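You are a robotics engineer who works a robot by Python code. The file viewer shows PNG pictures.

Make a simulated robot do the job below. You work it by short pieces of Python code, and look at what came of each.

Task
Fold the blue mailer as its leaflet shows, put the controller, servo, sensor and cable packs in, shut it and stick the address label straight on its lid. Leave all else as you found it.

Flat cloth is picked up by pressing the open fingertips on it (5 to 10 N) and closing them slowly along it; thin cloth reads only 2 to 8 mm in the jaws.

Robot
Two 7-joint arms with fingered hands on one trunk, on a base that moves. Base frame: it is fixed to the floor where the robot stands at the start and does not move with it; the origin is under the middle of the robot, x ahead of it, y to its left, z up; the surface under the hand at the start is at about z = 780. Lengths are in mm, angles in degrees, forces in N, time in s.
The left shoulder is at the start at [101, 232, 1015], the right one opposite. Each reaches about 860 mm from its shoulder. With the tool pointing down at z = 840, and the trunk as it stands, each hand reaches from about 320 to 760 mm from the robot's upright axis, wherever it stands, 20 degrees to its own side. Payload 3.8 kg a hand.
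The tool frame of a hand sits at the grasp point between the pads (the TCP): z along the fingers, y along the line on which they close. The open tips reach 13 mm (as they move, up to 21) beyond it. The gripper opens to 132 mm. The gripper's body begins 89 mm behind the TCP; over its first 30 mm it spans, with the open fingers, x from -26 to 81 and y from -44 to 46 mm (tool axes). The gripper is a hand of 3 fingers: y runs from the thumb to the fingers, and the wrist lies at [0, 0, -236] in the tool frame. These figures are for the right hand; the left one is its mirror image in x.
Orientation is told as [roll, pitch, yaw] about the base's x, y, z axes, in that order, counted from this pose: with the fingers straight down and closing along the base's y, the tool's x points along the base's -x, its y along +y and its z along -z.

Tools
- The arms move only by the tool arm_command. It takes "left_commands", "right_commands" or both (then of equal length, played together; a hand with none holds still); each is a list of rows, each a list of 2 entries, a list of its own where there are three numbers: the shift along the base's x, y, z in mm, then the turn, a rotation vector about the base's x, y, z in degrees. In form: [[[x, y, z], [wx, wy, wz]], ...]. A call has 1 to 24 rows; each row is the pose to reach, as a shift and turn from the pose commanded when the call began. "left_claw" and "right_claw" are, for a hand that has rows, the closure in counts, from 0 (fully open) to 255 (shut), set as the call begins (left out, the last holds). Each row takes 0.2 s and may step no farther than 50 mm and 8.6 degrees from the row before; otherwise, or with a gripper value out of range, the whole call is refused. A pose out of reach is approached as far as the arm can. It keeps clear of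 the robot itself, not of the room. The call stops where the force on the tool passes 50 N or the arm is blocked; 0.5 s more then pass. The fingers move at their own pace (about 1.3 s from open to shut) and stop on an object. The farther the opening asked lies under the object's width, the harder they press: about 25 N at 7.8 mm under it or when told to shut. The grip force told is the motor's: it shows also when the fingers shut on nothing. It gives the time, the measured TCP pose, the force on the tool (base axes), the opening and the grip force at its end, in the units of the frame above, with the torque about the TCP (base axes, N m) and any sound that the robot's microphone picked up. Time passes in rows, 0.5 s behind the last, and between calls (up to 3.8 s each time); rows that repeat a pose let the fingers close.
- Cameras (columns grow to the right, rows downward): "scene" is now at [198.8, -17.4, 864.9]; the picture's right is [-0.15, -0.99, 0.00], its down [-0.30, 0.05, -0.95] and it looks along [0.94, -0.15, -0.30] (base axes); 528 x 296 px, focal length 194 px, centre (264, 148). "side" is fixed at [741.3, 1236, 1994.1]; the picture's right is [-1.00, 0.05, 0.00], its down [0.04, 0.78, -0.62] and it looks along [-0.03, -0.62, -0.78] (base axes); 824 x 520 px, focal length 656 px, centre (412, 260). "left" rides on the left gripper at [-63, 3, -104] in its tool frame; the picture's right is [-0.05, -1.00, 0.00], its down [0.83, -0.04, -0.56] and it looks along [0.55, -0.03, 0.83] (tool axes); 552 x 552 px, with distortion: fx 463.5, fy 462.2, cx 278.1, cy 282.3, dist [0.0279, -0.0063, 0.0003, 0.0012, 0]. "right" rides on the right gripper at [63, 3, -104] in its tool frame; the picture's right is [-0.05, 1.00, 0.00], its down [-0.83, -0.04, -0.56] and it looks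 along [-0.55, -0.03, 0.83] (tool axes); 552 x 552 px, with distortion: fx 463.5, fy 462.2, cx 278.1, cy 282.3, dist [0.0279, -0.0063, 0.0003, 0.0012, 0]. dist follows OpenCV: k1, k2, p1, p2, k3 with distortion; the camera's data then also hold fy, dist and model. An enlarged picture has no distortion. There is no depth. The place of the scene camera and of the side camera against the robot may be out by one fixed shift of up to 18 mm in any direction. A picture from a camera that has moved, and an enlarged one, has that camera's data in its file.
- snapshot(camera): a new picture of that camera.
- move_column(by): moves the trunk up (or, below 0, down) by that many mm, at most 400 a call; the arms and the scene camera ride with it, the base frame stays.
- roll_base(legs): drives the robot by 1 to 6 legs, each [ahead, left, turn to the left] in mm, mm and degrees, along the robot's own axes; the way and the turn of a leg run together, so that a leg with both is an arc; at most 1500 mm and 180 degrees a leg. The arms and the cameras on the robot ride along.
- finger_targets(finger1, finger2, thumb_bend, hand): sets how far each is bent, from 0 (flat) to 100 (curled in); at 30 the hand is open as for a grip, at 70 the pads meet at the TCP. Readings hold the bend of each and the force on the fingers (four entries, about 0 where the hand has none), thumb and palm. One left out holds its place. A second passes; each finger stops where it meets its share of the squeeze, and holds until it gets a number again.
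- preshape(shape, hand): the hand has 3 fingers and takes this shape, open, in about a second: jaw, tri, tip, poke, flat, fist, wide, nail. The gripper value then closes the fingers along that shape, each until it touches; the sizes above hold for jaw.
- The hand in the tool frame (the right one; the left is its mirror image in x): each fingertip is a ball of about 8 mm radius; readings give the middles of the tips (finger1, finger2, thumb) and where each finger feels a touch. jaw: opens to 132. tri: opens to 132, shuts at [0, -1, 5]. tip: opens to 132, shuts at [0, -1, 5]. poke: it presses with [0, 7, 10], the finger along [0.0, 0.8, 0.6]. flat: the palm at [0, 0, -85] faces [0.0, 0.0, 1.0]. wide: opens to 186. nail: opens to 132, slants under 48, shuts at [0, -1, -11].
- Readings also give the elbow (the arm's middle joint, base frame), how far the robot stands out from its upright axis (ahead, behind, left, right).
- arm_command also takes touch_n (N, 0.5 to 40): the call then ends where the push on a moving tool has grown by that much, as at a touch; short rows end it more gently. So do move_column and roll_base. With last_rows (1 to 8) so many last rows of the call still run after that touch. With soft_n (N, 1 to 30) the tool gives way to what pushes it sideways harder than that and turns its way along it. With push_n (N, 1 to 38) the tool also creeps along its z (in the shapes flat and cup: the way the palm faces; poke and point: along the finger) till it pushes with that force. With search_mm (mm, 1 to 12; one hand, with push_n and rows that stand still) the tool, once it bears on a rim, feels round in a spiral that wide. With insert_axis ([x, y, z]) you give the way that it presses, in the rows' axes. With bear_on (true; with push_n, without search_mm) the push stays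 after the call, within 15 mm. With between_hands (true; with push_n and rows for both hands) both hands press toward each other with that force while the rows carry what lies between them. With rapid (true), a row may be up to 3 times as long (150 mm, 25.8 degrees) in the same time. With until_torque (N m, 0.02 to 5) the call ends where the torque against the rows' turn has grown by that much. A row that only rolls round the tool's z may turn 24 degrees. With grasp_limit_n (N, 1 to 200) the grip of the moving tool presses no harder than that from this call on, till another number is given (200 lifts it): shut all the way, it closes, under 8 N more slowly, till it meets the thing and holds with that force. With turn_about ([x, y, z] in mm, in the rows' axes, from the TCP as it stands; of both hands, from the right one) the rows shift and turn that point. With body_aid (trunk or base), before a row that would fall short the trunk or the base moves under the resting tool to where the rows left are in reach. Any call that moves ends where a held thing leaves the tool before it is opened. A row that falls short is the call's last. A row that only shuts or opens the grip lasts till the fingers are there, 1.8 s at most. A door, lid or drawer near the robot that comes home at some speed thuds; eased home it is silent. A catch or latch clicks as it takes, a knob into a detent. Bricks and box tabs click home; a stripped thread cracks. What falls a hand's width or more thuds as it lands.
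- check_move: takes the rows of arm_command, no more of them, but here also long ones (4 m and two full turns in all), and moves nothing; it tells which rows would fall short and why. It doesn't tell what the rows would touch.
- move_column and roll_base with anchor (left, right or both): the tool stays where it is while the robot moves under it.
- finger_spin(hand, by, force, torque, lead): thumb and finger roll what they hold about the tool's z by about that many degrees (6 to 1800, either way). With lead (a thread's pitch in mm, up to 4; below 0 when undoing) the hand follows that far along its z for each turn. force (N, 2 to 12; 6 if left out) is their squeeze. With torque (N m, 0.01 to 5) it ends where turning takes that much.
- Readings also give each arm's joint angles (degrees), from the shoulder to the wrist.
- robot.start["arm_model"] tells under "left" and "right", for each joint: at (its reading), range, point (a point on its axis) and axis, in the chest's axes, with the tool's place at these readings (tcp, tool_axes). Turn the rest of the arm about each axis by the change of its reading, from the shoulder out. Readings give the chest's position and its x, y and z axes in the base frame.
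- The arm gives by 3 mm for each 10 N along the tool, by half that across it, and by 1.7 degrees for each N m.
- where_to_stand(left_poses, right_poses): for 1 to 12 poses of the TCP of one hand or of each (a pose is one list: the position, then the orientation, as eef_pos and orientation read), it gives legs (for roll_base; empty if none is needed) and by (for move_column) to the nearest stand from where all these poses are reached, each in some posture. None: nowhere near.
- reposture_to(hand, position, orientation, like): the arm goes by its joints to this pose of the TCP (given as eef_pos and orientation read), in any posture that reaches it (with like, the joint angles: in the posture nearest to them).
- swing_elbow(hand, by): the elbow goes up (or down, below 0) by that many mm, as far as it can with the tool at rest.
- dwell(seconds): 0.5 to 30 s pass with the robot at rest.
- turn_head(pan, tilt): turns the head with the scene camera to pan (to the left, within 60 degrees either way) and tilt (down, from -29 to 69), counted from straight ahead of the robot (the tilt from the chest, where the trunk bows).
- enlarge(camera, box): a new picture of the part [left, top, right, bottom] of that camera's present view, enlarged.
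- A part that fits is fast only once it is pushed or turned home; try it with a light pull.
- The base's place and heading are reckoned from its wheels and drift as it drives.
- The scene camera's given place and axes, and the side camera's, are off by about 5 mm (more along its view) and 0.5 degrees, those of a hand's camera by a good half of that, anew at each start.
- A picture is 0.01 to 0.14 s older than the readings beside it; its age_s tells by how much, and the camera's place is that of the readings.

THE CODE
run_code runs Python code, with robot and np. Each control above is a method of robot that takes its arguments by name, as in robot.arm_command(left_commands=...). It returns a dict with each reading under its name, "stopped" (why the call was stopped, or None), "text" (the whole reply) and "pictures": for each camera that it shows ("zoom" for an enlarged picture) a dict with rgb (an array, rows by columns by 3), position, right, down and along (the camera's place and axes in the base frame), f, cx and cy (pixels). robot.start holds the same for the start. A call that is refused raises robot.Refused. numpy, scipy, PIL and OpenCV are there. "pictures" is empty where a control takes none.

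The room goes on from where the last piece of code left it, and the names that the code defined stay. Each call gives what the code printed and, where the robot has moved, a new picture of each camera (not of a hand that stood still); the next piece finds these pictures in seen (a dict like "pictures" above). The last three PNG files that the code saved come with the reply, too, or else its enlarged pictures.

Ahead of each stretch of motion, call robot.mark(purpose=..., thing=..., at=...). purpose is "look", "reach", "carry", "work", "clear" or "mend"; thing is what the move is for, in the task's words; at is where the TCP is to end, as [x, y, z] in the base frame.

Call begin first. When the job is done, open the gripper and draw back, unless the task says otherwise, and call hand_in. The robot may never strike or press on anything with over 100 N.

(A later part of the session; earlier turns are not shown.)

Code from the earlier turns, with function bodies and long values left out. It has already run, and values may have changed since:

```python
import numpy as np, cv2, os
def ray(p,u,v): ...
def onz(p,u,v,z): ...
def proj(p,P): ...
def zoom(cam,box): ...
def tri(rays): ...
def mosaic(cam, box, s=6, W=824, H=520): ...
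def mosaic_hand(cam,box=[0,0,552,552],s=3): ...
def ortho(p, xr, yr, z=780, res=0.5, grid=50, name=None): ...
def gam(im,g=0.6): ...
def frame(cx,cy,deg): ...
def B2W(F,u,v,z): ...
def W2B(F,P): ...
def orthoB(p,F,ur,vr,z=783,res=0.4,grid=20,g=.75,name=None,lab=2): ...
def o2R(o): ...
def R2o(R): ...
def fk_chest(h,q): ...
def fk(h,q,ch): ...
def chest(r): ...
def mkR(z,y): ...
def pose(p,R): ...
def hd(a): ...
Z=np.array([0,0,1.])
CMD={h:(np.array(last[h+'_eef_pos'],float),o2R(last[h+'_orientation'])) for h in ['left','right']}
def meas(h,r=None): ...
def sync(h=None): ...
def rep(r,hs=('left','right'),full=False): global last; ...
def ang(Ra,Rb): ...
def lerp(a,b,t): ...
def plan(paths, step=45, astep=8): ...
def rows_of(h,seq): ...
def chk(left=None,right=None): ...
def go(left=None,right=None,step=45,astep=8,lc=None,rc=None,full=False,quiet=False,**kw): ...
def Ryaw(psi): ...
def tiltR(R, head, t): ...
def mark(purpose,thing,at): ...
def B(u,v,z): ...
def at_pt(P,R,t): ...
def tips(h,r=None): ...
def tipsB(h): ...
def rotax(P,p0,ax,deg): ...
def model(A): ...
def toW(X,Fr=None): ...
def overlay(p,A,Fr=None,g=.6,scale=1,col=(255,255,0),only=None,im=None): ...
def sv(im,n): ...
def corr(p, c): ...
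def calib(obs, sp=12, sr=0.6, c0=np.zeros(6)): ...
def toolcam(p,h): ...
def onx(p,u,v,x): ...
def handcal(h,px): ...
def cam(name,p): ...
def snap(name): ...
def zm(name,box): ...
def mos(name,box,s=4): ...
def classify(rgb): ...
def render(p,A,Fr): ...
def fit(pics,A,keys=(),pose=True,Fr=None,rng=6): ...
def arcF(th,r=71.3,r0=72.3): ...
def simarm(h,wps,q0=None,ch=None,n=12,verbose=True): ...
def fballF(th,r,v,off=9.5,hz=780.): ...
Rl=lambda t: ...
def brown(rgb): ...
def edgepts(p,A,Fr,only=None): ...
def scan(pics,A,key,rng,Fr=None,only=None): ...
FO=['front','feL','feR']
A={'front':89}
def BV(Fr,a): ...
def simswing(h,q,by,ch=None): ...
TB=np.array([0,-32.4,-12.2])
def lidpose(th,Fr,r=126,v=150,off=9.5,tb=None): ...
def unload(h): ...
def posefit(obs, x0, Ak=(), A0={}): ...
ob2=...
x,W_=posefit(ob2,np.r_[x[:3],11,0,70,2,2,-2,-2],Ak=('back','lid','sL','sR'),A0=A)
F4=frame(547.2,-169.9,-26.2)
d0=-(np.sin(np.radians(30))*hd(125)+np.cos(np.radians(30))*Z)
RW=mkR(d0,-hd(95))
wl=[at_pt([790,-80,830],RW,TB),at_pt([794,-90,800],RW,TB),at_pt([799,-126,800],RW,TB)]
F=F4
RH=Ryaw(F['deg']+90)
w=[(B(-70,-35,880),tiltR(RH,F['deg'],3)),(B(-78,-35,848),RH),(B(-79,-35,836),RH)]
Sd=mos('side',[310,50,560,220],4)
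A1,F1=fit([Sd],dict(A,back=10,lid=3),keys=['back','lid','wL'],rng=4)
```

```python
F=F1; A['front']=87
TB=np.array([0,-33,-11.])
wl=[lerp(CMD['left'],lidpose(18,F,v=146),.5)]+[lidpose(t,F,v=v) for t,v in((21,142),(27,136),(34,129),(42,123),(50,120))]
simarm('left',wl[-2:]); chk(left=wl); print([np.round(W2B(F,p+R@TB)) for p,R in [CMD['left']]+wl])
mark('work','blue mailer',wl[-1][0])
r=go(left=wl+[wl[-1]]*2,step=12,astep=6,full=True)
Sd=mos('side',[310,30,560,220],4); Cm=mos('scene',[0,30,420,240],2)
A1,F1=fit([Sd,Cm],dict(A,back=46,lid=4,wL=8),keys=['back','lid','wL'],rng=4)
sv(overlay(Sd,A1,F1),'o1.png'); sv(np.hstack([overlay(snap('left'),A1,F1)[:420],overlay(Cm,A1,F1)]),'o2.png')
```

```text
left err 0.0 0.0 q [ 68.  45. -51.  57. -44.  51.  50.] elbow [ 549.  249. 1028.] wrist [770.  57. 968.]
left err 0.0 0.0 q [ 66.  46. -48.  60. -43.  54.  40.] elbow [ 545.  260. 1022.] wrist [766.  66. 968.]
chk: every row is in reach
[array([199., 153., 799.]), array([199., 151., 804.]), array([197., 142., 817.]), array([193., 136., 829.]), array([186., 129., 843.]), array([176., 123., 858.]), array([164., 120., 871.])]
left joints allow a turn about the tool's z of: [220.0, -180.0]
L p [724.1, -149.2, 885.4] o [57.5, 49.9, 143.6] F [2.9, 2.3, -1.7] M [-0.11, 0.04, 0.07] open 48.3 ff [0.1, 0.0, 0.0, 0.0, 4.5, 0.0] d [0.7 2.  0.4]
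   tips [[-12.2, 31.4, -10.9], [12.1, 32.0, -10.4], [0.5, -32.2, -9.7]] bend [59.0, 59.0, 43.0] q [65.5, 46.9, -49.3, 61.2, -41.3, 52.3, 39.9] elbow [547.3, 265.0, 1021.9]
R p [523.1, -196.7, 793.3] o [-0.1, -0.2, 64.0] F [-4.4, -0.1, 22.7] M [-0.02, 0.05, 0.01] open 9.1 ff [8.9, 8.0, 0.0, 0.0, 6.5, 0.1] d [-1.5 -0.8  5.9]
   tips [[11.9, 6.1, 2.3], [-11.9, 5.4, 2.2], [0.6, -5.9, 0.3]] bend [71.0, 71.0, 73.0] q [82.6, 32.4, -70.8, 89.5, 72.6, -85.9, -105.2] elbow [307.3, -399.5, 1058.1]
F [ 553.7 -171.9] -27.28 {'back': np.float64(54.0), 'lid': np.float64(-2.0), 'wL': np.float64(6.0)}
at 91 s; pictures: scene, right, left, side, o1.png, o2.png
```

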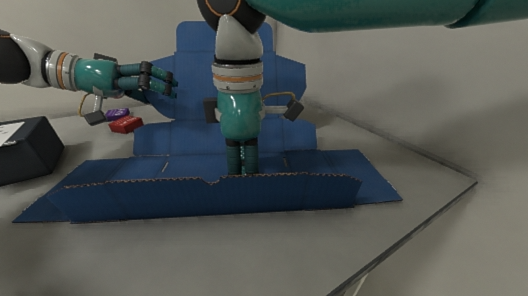

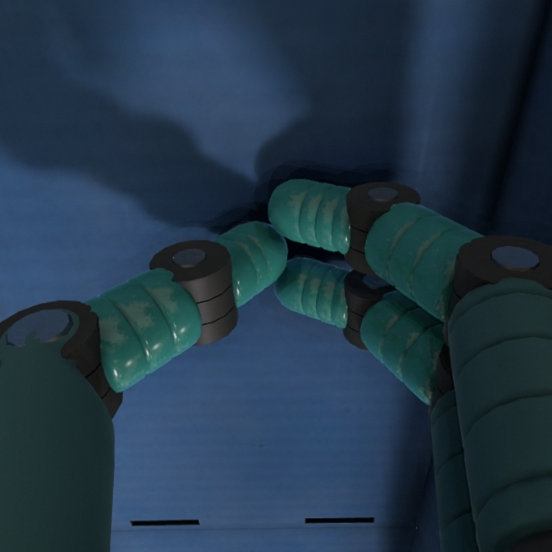

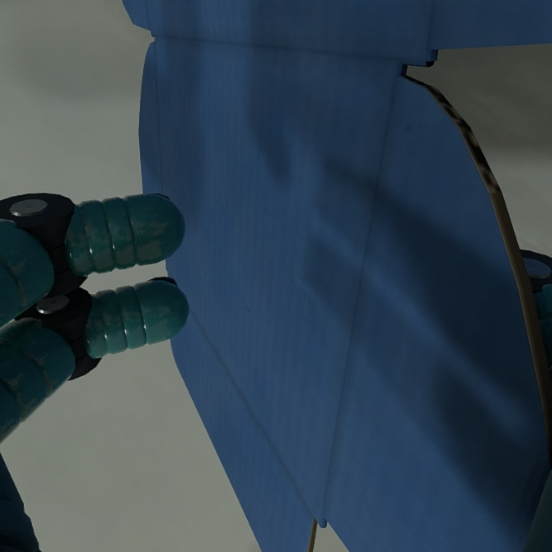

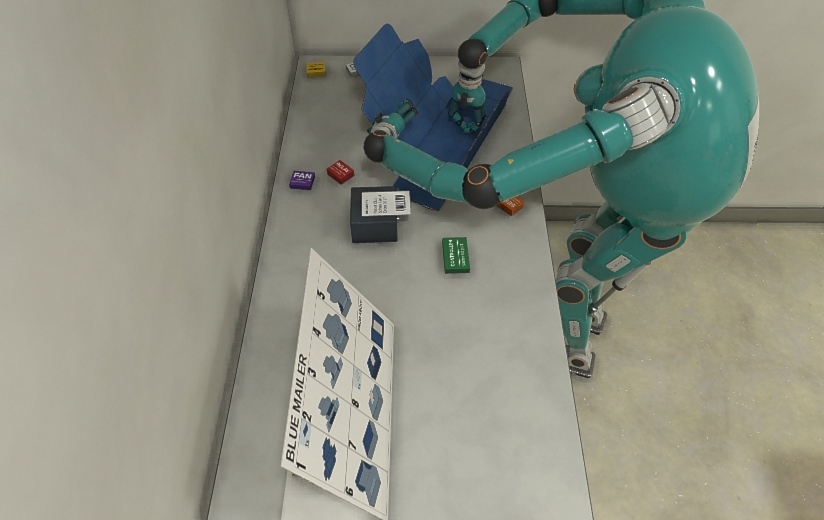

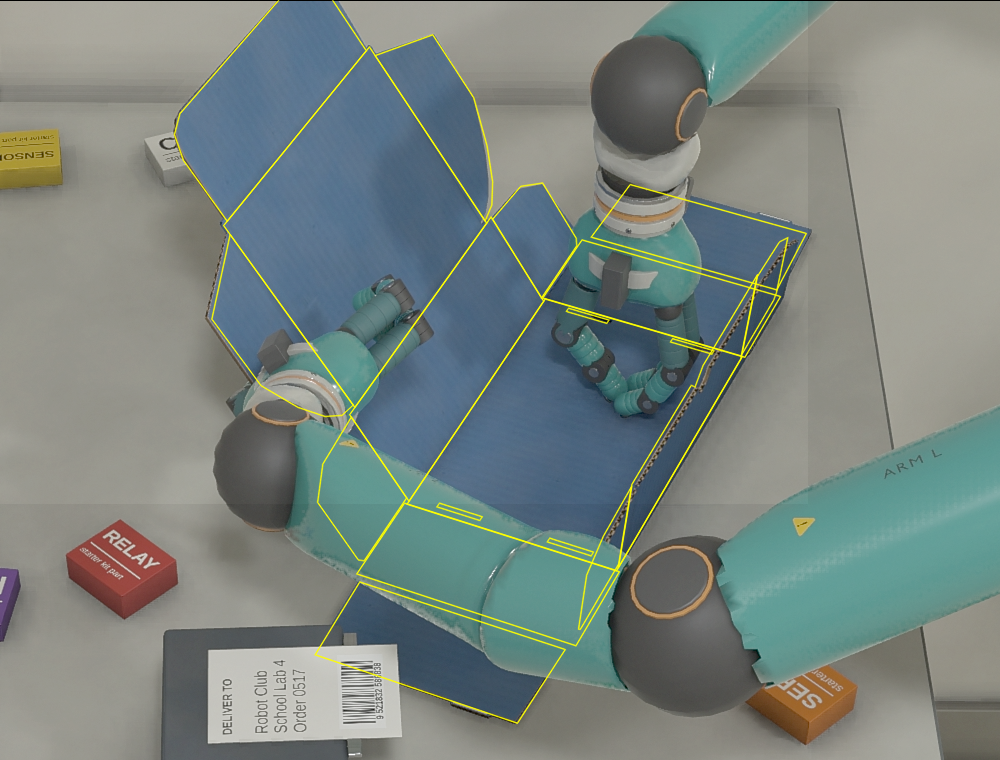

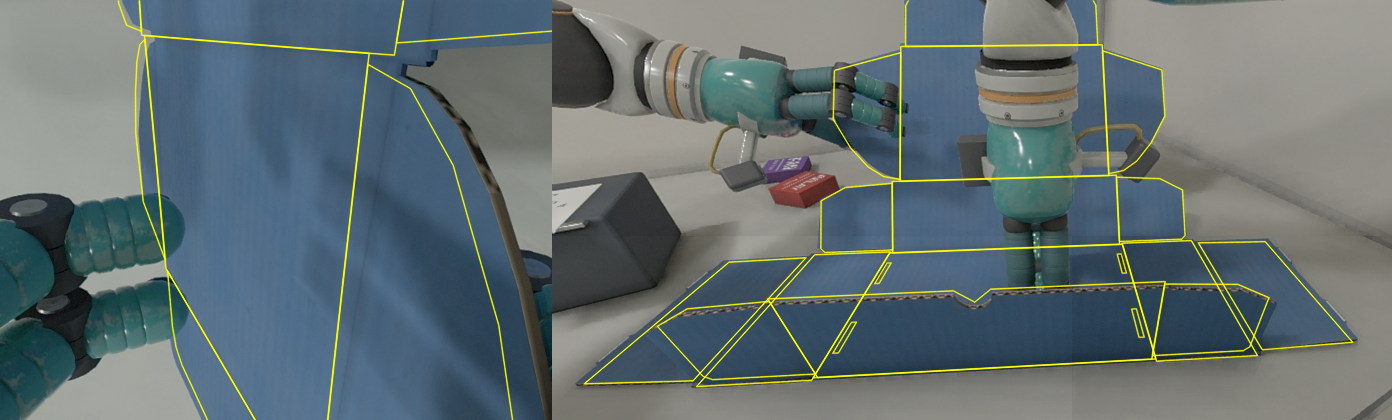

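```python
F=frame(553,-172,-27.1)
wl=[lidpose(t,F,v=v) for t,v in((58,123),(68,123),(78,123),(85,123))]
mark('work','blue mailer',wl[-1][0])
r=go(left=wl+[wl[-1]]*2,step=16,astep=7,quiet=True)
Sd=mos('side',[310,10,560,220],4); Cm=mos('scene',[0,0,420,240],2)
A1,F1=fit([Sd,Cm],dict(A,back=82,lid=5,wL=6),keys=['back','lid','wL'],rng=3)
sv(overlay(Sd,A1,F1),'o1.png')
wl=[lidpose(t,F,v=v) for t,v in((74,124),(62,125),(50,127),(40,131))]
mark('clear','blue mailer',wl[-1][0])
r=go(left=wl,step=22,astep=8,quiet=True)
Sd=mos('side',[310,10,560,220],4); Cm=mos('scene',[0,0,420,240],2)
A1,F1=fit([Sd,Cm],dict(A,back=42,lid=1,wL=2),keys=['back','lid','wL','front'],rng=3)
sv(overlay(Sd,A1,F1),'o2.png'); sv(overlay(Cm,A1,F1),'o3.png')
```

```text
left joints allow a turn about the tool's z of: [190.0, -210.0]
L p [659.0, -104.7, 902.8] o [14.0, 74.8, 81.1] F [0.7, 0.0, 0.2] M [-0.02, -0.01, 0.0] open 48.3 ff [0.1, 0.1, 0.0, 0.0, 1.6, 0.0] d [-1.2 -1.2 -1.7]
F [ 551.5 -171.2] -27.35 {'back': np.float64(82.0), 'lid': np.float64(8.0), 'wL': np.float64(5.2)}
left joints allow a turn about the tool's z of: [230.0, -160.0]
L p [746.1, -153.1, 868.9] o [56.8, 40.4, 149.9] F [1.1, 0.0, -0.4] M [-0.01, -0.01, 0.0] open 48.3 ff [0.0, 0.0, 0.0, 0.1, 0.0, 0.0] d [ 0.2  0.1 -1.9]
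F [ 552.6 -172.8] -27.6 {'back': np.float64(42.0), 'lid': np.float64(2.5), 'wL': np.float64(5.4), 'front': np.float64(110.6)}
at 96 s; pictures: scene, left, side, o1.png, o2.png, o3.png
```

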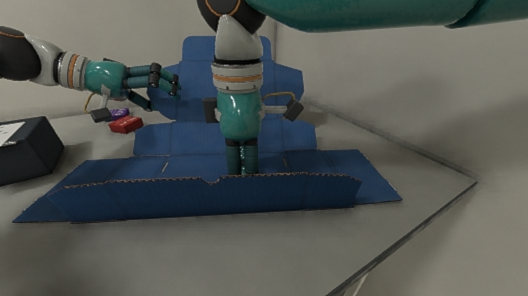

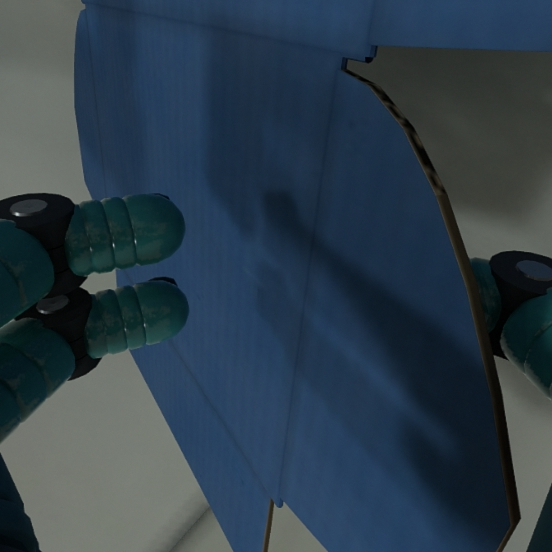

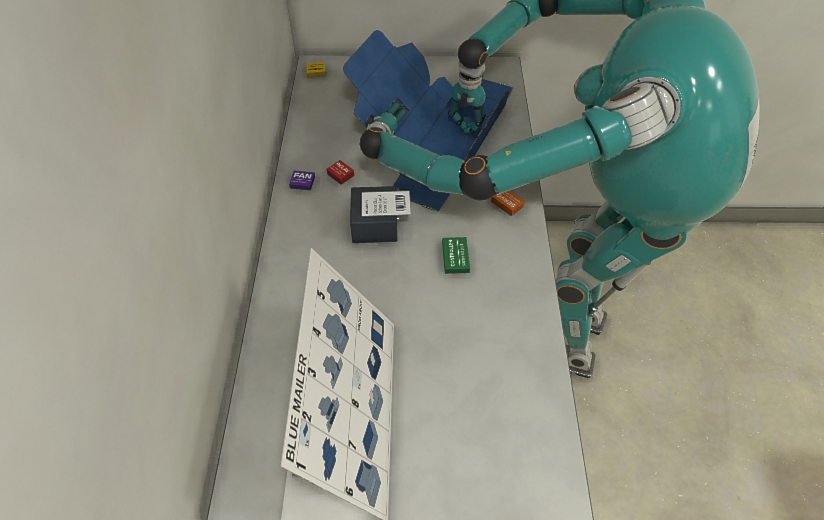

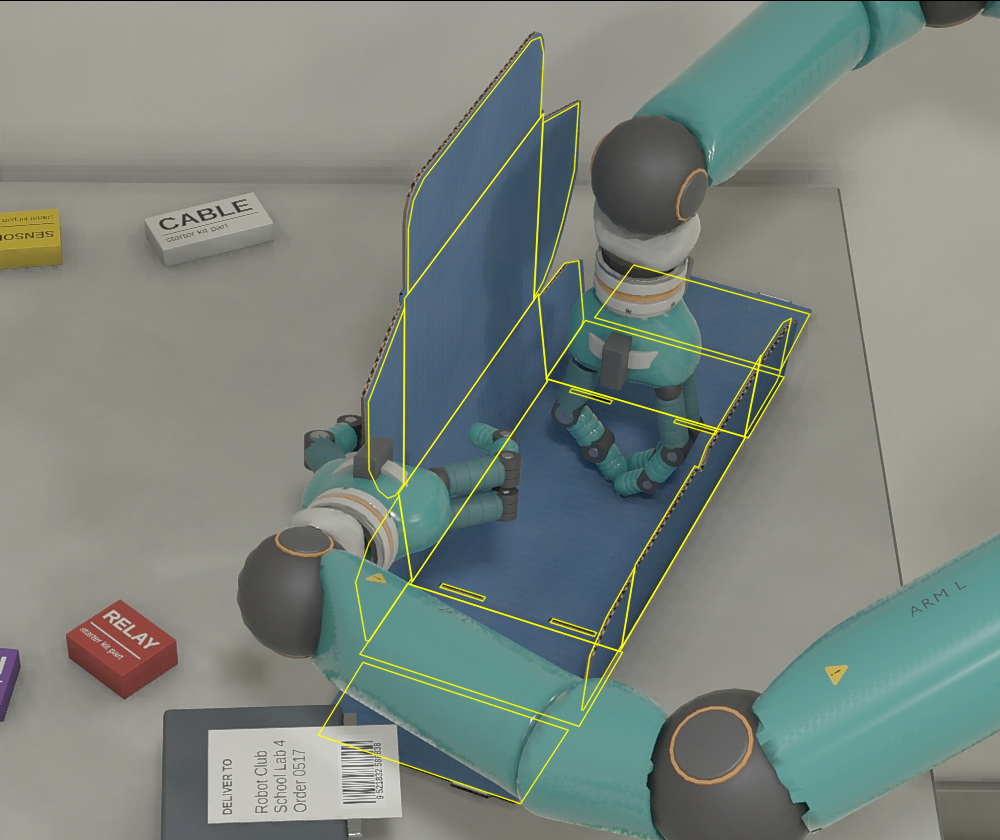

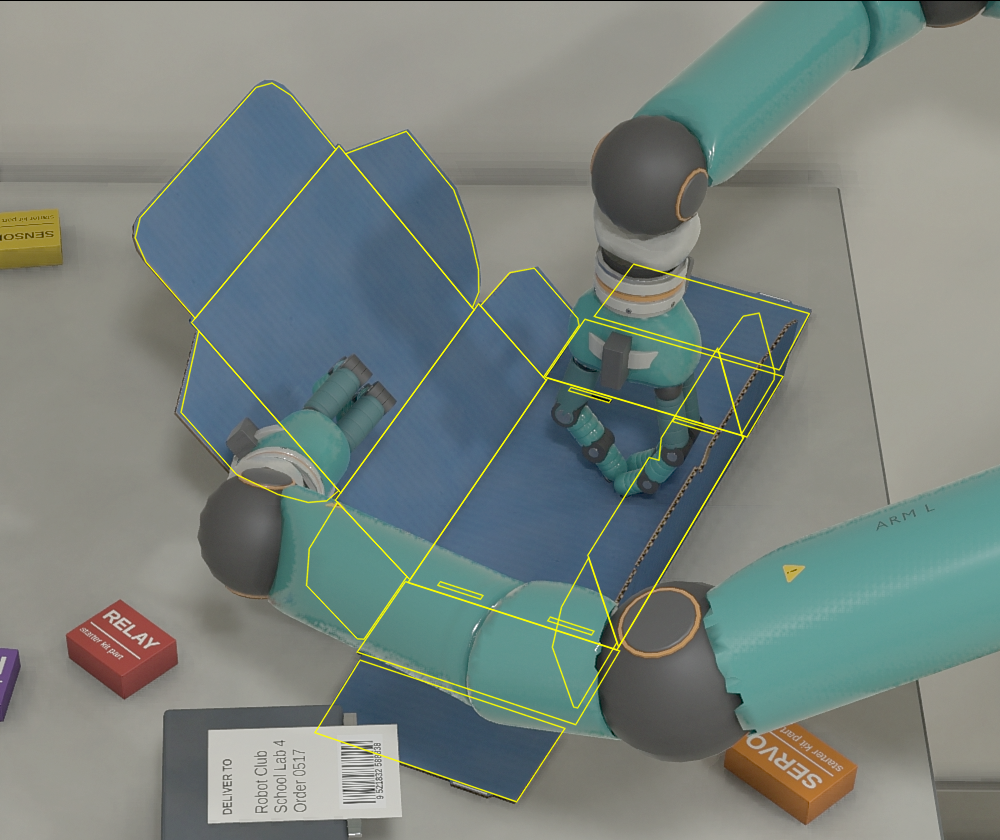

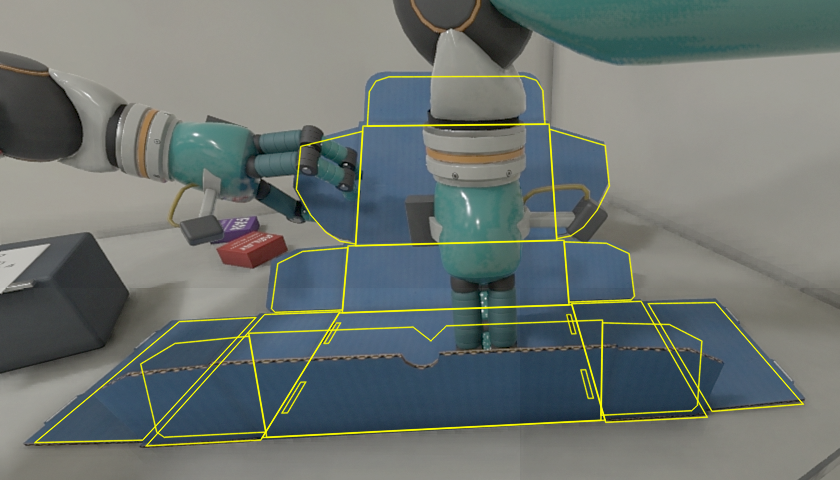

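```python
F=frame(552.5,-172.3,-27.4); A.update(back=42,lid=2,wL=3)
scan([Sd,Cm],A,'front',(70,100),only=FO)
RH=Ryaw(F['deg']+90)
mark('reach','blue mailer',B(0,-230,796))
r=go(right=[(B(-12,-45,818),RH)],step=16,quiet=True)
r=robot.swing_elbow(hand='right',by=-100); rep(r,['right'],True)
q=simarm('right',[(B(0,-230,800),RH)])
```

```text
front [(np.float64(85.0), 454, 196), (np.float64(85.0), 230, 1)]
right joints allow a turn about the tool's z of: [290.0, -70.0]
R p [518.7, -207.7, 812.6] o [0.7, 0.1, 62.8] F [-1.1, -0.4, 0.3] M [0.01, -0.02, -0.03] open 10.0 ff [0.0, 0.0, 0.0, 0.0, 0.0, 0.0] d [-2.4 -1.  -5.4]
R p [518.8, -207.8, 812.6] o [0.8, 0.0, 62.8] F [0.8, 0.0, -0.3] M [0.02, 0.0, 0.0] open 10.0 ff [0.1, 0.0, 0.0, 0.0, 0.0, 0.0] d [-2.3 -1.1 -5.4]
   tips [[11.5, 11.4, 5.2], [-12.3, 11.6, 5.7], [-0.3, -12.8, 3.9]] bend [68.0, 68.0, 67.0] q [66.8, 23.1, -43.4, 91.1, 53.5, -108.3, -114.2] elbow [281.3, -368.3, 973.9]
right err 0.0 0.0 q [  54.   46.  -34.  101.   59. -104. -129.] elbow [ 168. -470.  981.] wrist [ 447. -377. 1036.]
at 99 s; pictures: scene, right, side
```

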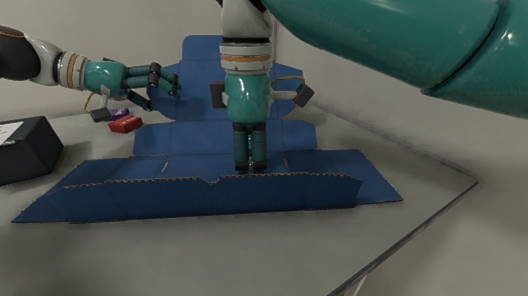

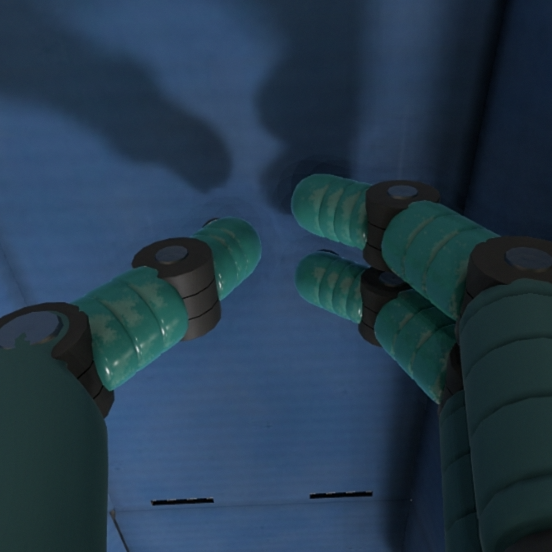

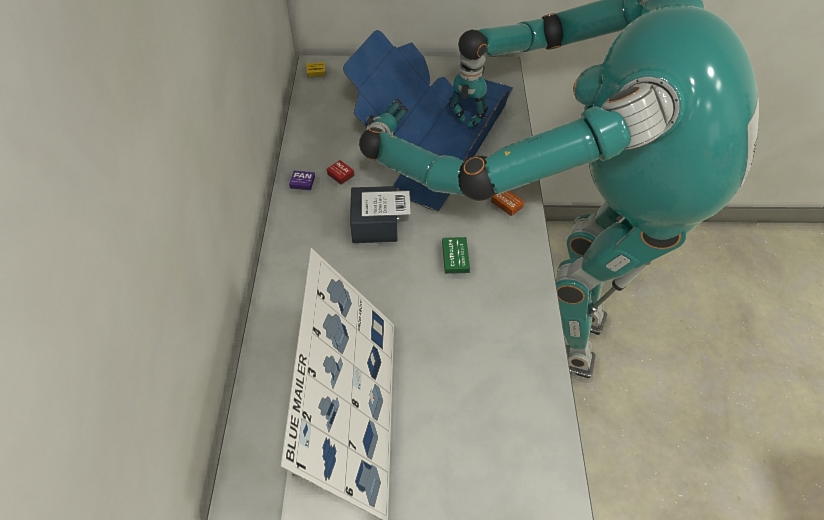

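```python
A['front']=85
sync('right')
r=go(right=[(B(-4,-120,822),RH),(B(0,-200,822),RH)],step=30,quiet=True); print(r['right_elbow'])
if r['right_elbow'][1]>-472:
    r=go(right=[(B(0,-226,820),RH),(B(0,-230,812),RH),(B(0,-230,806),RH)],step=[9,5,3],rc=38,quiet=True,full=True)
    r=go(right=[(B(0,-230,797),RH)],step=3,push_n=30,bear_on=True,full=True); unload('right'); print(tipsB('right'))
Sd=mos('side',[310,10,560,220],4); A1,F1=fit([Sd],A,keys=['back'],rng=2); sv(overlay(Sd,A1,F1),'o1.png')
```

```text
right joints allow a turn about the tool's z of: [300.0, -50.0]
R p [458.7, -347.4, 822.4] o [-0.4, 0.1, 62.8] F [0.2, -0.8, 0.2] M [0.01, -0.03, 0.0] open 10.0 ff [0.0, 0.0, 0.0, 0.1, 0.0, 0.0] d [-1.8  2.5  0.4]
[195.3, -479.5, 1023.2]
F [ 552.  -175.3] -27.73 {'back': np.float64(42.0)}
at 101 s; pictures: scene, right, side, o1.png
```

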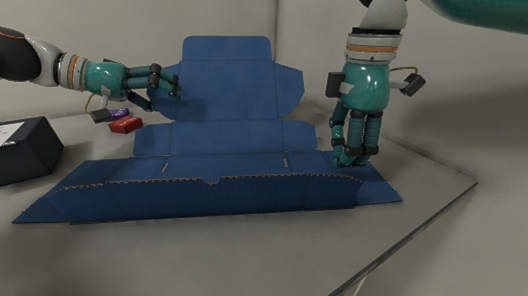

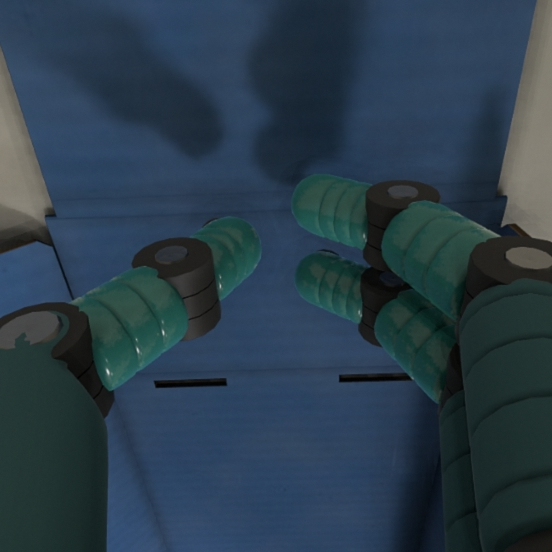

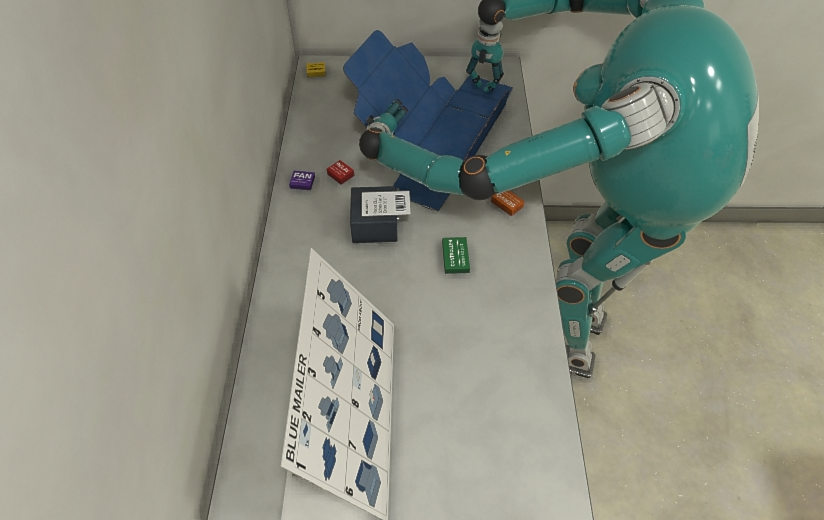

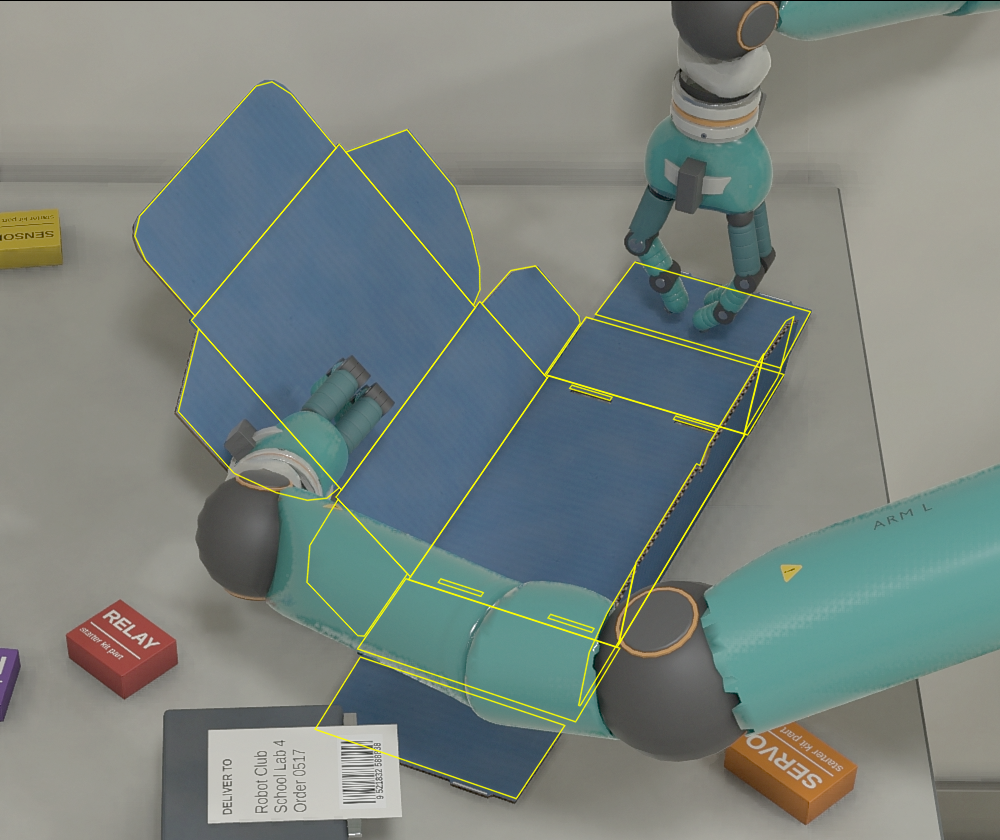

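```python
F=frame(552.3,-173.5,-27.6); RH=Ryaw(F['deg']+90)
r=robot.swing_elbow(hand='right',by=-65); last=r; print(r['right_elbow'],r['right_joint angles'])
r=go(right=[(B(0,-226,820),RH),(B(0,-230,812),RH),(B(0,-230,806),RH)],step=[9,5,3],rc=38,quiet=True,full=True)
r=go(right=[(B(0,-230,797),RH)],step=3,push_n=30,bear_on=True,full=True); unload('right'); print(tipsB('right'))
Sd=mos('side',[310,10,560,220],4); A1,F1=fit([Sd],A,keys=['back'],rng=2); sv(overlay(Sd,A1,F1),'o1.png')
```

```text
[191.2, -441.4, 959.0] [53.8, 38.5, -28.2, 102.3, 54.1, -112.2, -128.5]
right joints allow a turn about the tool's z of: [310.0, -50.0]
R p [447.3, -377.4, 806.9] o [-0.4, 0.2, 62.2] F [-0.3, 0.7, -0.5] M [0.03, 0.0, 0.03] open 113.0 ff [0.0, 0.0, 0.0, 0.0, 0.0, 0.1] d [ 1.6 -0.1  0.9]
   tips [[11.7, 64.3, 5.5], [-12.5, 63.8, 5.4], [-0.3, -65.3, 3.9]] bend [36.0, 36.0, 36.0] q [55.9, 49.4, -37.9, 101.6, 62.6, -100.6, -126.7] elbow [171.8, -480.5, 1000.3]
right joints allow a turn about the tool's z of: [310.0, -50.0]
L p [744.8, -153.5, 867.2] o [56.9, 40.3, 150.0] F [-0.5, 0.7, -0.4] M [0.01, 0.0, -0.02] open 48.3 ff [0.1, 0.0, 0.0, 0.0, 0.0, 0.1] d [-1.1 -0.3 -3.6]
   tips [[-12.2, 31.4, -10.9], [12.1, 32.0, -10.4], [0.2, -33.0, -11.2]] bend [59.0, 59.0, 42.0] q [68.8, 45.4, -54.0, 56.2, -42.4, 50.2, 50.8] elbow [551.7, 251.8, 1034.3]
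R p [448.8, -378.3, 794.4] o [0.9, 0.1, 62.4] F [0.8, -3.4, 27.5] M [0.36, 0.76, 0.07] open 112.9 ff [10.7, 9.3, 0.0, 0.0, 8.2, 0.0] d [0. 0. 0.]
   tips [[11.9, 66.4, 5.1], [-11.4, 65.7, 3.2], [0.2, -65.8, 4.6]] bend [35.0, 35.0, 36.0] q [55.9, 48.3, -38.8, 98.6, 62.4, -99.5, -128.5] elbow [170.3, -476.3, 997.2]
[[ -63.3 -241.4  790.4]
 [ -62.6 -218.   792.2]
 [  68.9 -229.7  788.8]]
F [ 552.6 -174. ] -27.93 {'back': np.float64(42.0)}
at 105 s; pictures: scene, right, side, o1.png
```

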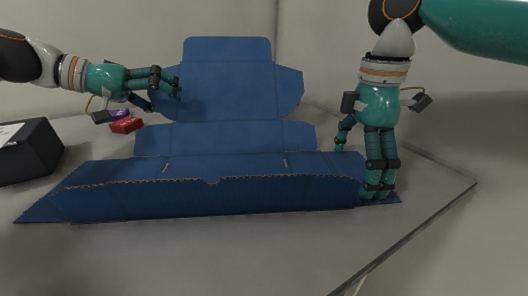

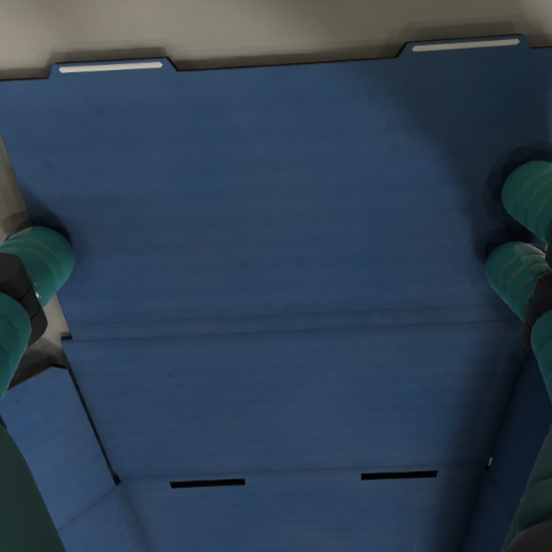

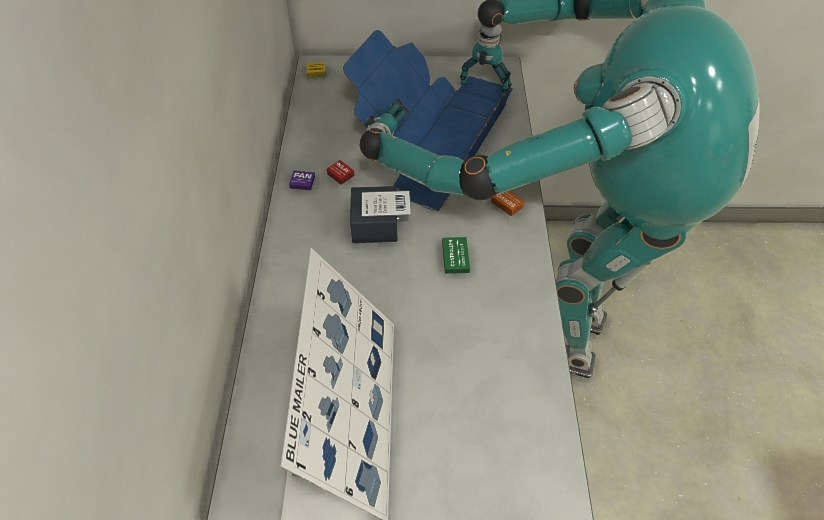

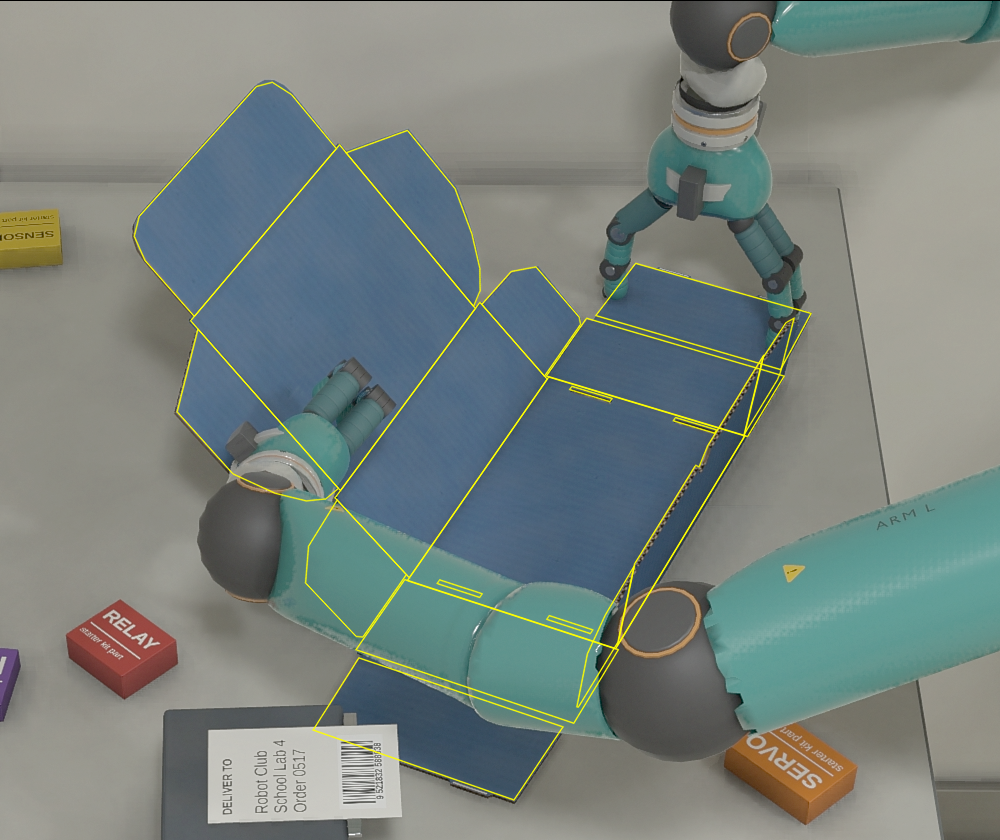

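```python
F=frame(552.5,-173.5,-27.7)
TB=np.array([0,-18.7,-11.])
wl=[lidpose(t,F,v=v,r=128) for t,v in((50,126),(62,124),(75,122),(88,120),(100,119),(110,118),(120,118))]
chk(left=wl)
mark('work','blue mailer',wl[-1][0])
r=go(left=wl+[wl[-1]],step=16,astep=7,lc=216,full=True)
Sd=mos('side',[330,10,580,220],4); Cm=mos('scene',[0,0,420,240],2)
A1,F1=fit([Sd,Cm],dict(A,back=115,lid=8,wL=6),keys=['back','lid'],rng=3)
sv(overlay(Sd,A1,F1),'o1.png'); sv(np.hstack([overlay(snap('right'),A1,F1)[-480:],overlay(Cm,A1,F1)]),'o2.png')
```

```text
chk: every row is in reach
left joints allow a turn about the tool's z of: [160.0, -250.0]
L p [606.8, -76.4, 884.2] o [-51.8, 55.6, 4.1] F [0.6, -1.4, 0.4] M [0.01, -0.02, -0.03] open 20.3 ff [0.1, 0.0, 0.0, 0.0, 1.4, 0.1] d [-0.6  0.3  0.2]
   tips [[-12.0, 17.7, -11.2], [11.7, 17.9, -11.6], [0.6, -18.9, -11.7]] bend [70.0, 70.0, 54.0] q [50.8, 52.8, -36.7, 80.6, -49.2, 67.4, -23.0] elbow [512.7, 333.5, 993.8]
R p [449.2, -379.2, 794.5] o [0.7, 0.1, 62.8] F [-0.3, -3.8, 30.8] M [0.41, 0.93, 0.3] open 113.7 ff [11.3, 10.5, 0.0, 0.0, 8.3, 0.1] d [ 0.8 -2.6 10.5]
   tips [[12.6, 66.5, 5.6], [-12.1, 67.5, 4.5], [0.2, -63.4, 3.5]] bend [34.0, 34.0, 36.0] q [56.0, 48.4, -38.9, 98.7, 62.3, -99.4, -128.7] elbow [171.5, -476.3, 998.8]
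F [ 550.2 -171.2] -27.58 {'back': np.float64(114.6), 'lid': np.float64(8.0)}
at 109 s; pictures: scene, left, side, o1.png, o2.png
```

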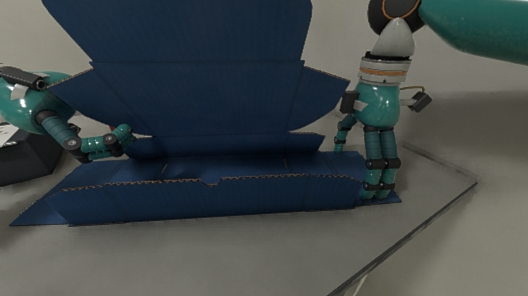

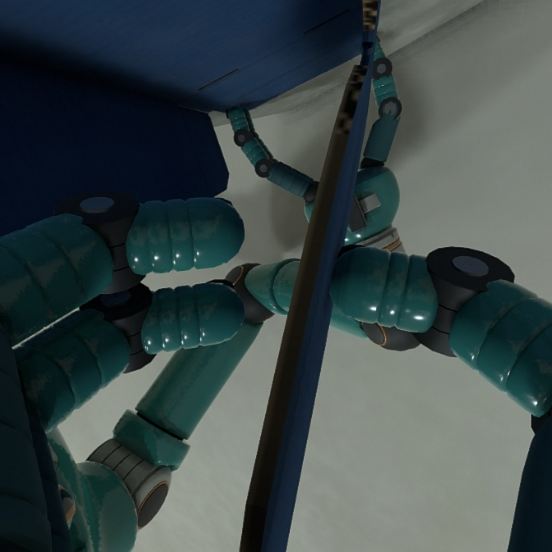

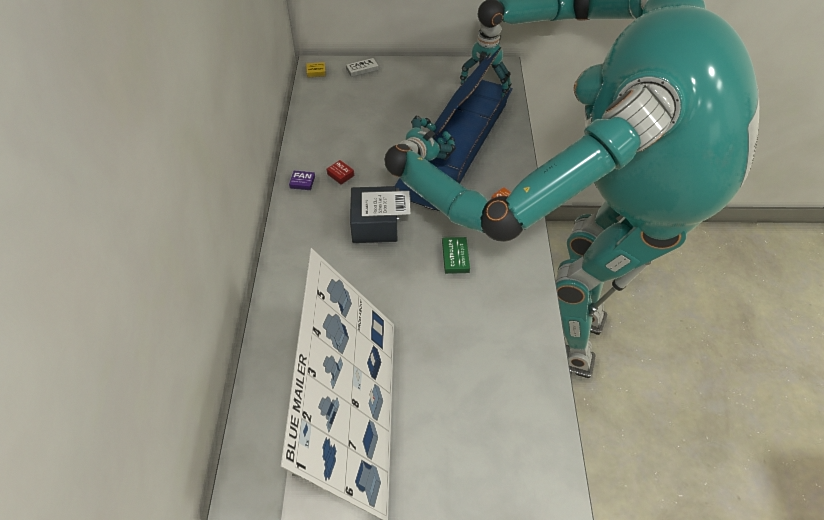

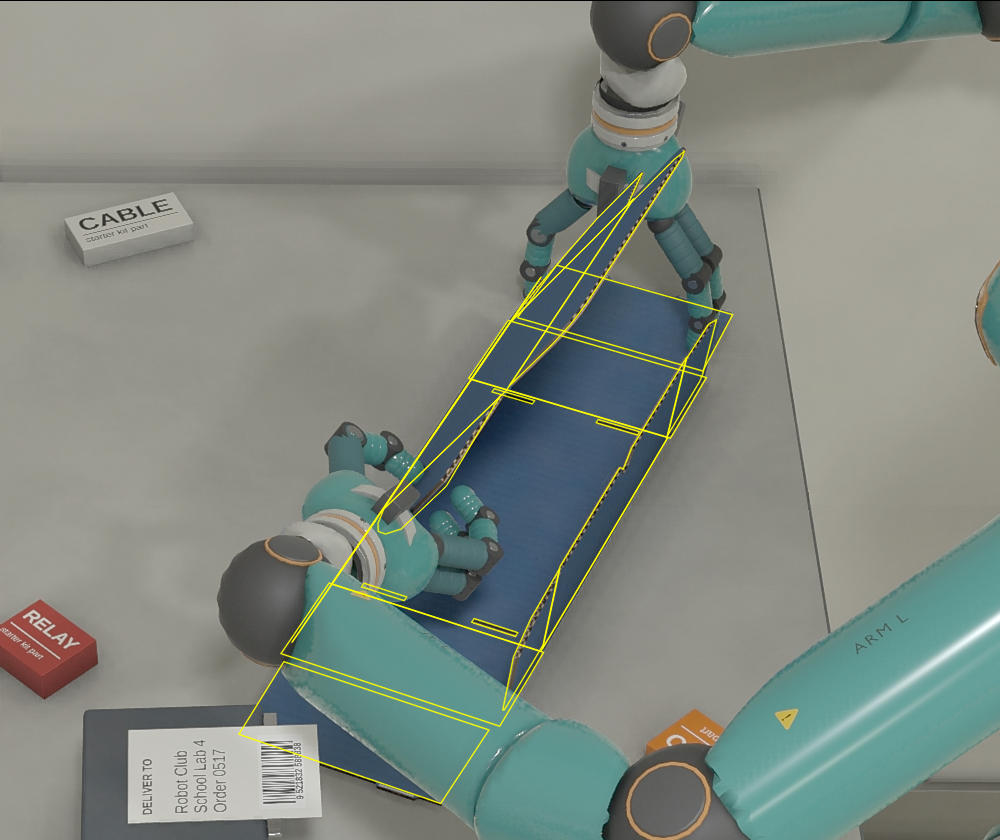

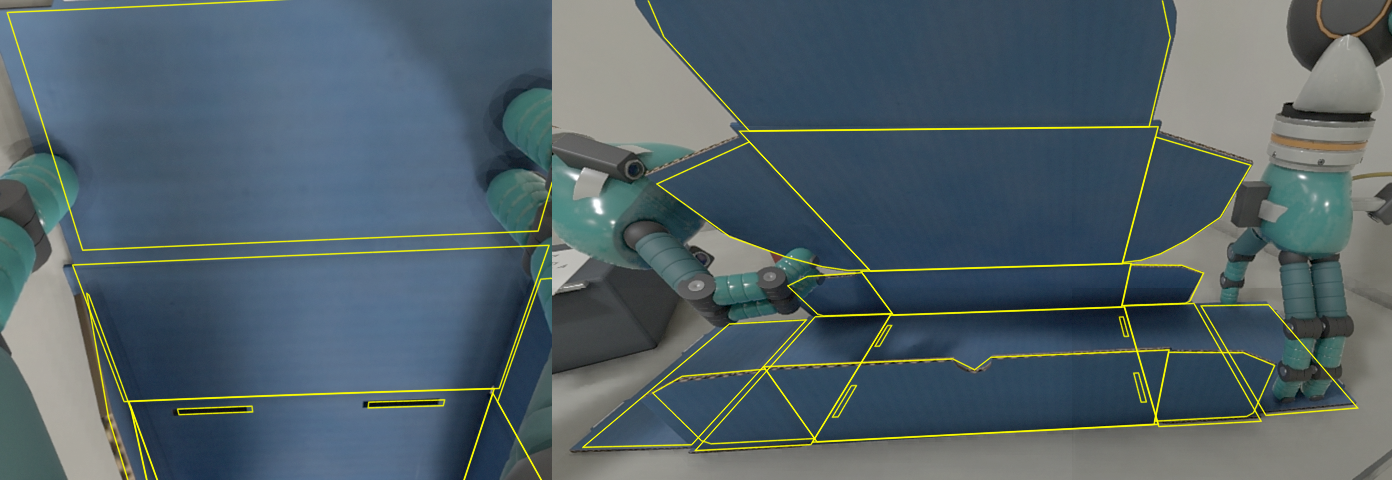

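```python
F=F1
wl=[lidpose(t,F,v=118,r=128) for t in (124,129)]
mark('work','blue mailer',wl[-1][0])
r=go(left=wl+[wl[-1]],step=12,astep=7,quiet=True)
Sd=mos('side',[330,10,580,220],4); Cm=mos('scene',[0,0,420,240],2)
A1,F1=fit([Sd,Cm],dict(A,back=125,lid=8,wL=6),keys=['back','lid'],rng=2)
wl=[lidpose(t,F,v=v,r=128) for t,v in ((118,118),(106,119),(95,120),(85,121))]
mark('clear','blue mailer',wl[-1][0])
r=go(left=wl+[wl[-1]],step=22,astep=8,quiet=True)
Sd=mos('side',[330,10,580,220],4); Cm=mos('scene',[0,0,420,240],2)
A1,F1=fit([Sd,Cm],dict(A,back=88,lid=2,wL=3),keys=['back','lid'],rng=2)
sv(overlay(Sd,A1,F1),'o1.png'); sv(np.hstack([overlay(snap('right'),A1,F1)[-480:],overlay(Cm,A1,F1)]),'o2.png')
```

```text
left joints allow a turn about the tool's z of: [150.0, -260.0]
L p [590.3, -64.0, 869.9] o [-54.5, 48.1, -1.5] F [0.4, -0.8, 1.9] M [-0.02, -0.07, -0.01] open 20.5 ff [0.0, 0.0, 0.1, 0.0, 1.9, 0.1] d [-1.1  1.5 -1.6]
F [ 548.2 -169.8] -27.08 {'back': np.float64(125.0), 'lid': np.float64(9.0)}
left joints allow a turn about the tool's z of: [180.0, -210.0]
L p [669.5, -108.8, 904.4] o [14.1, 74.9, 80.6] F [0.6, -0.8, 0.3] M [0.03, -0.01, 0.01] open 20.5 ff [0.0, 0.0, 0.1, 0.0, 0.0, 0.1] d [-0.9  2.3 -1.1]
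F [ 551.5 -170.2] -27.08 {'back': np.float64(86.0), 'lid': np.float64(1.2)}
at 112 s; pictures: scene, left, side, o1.png, o2.png
```

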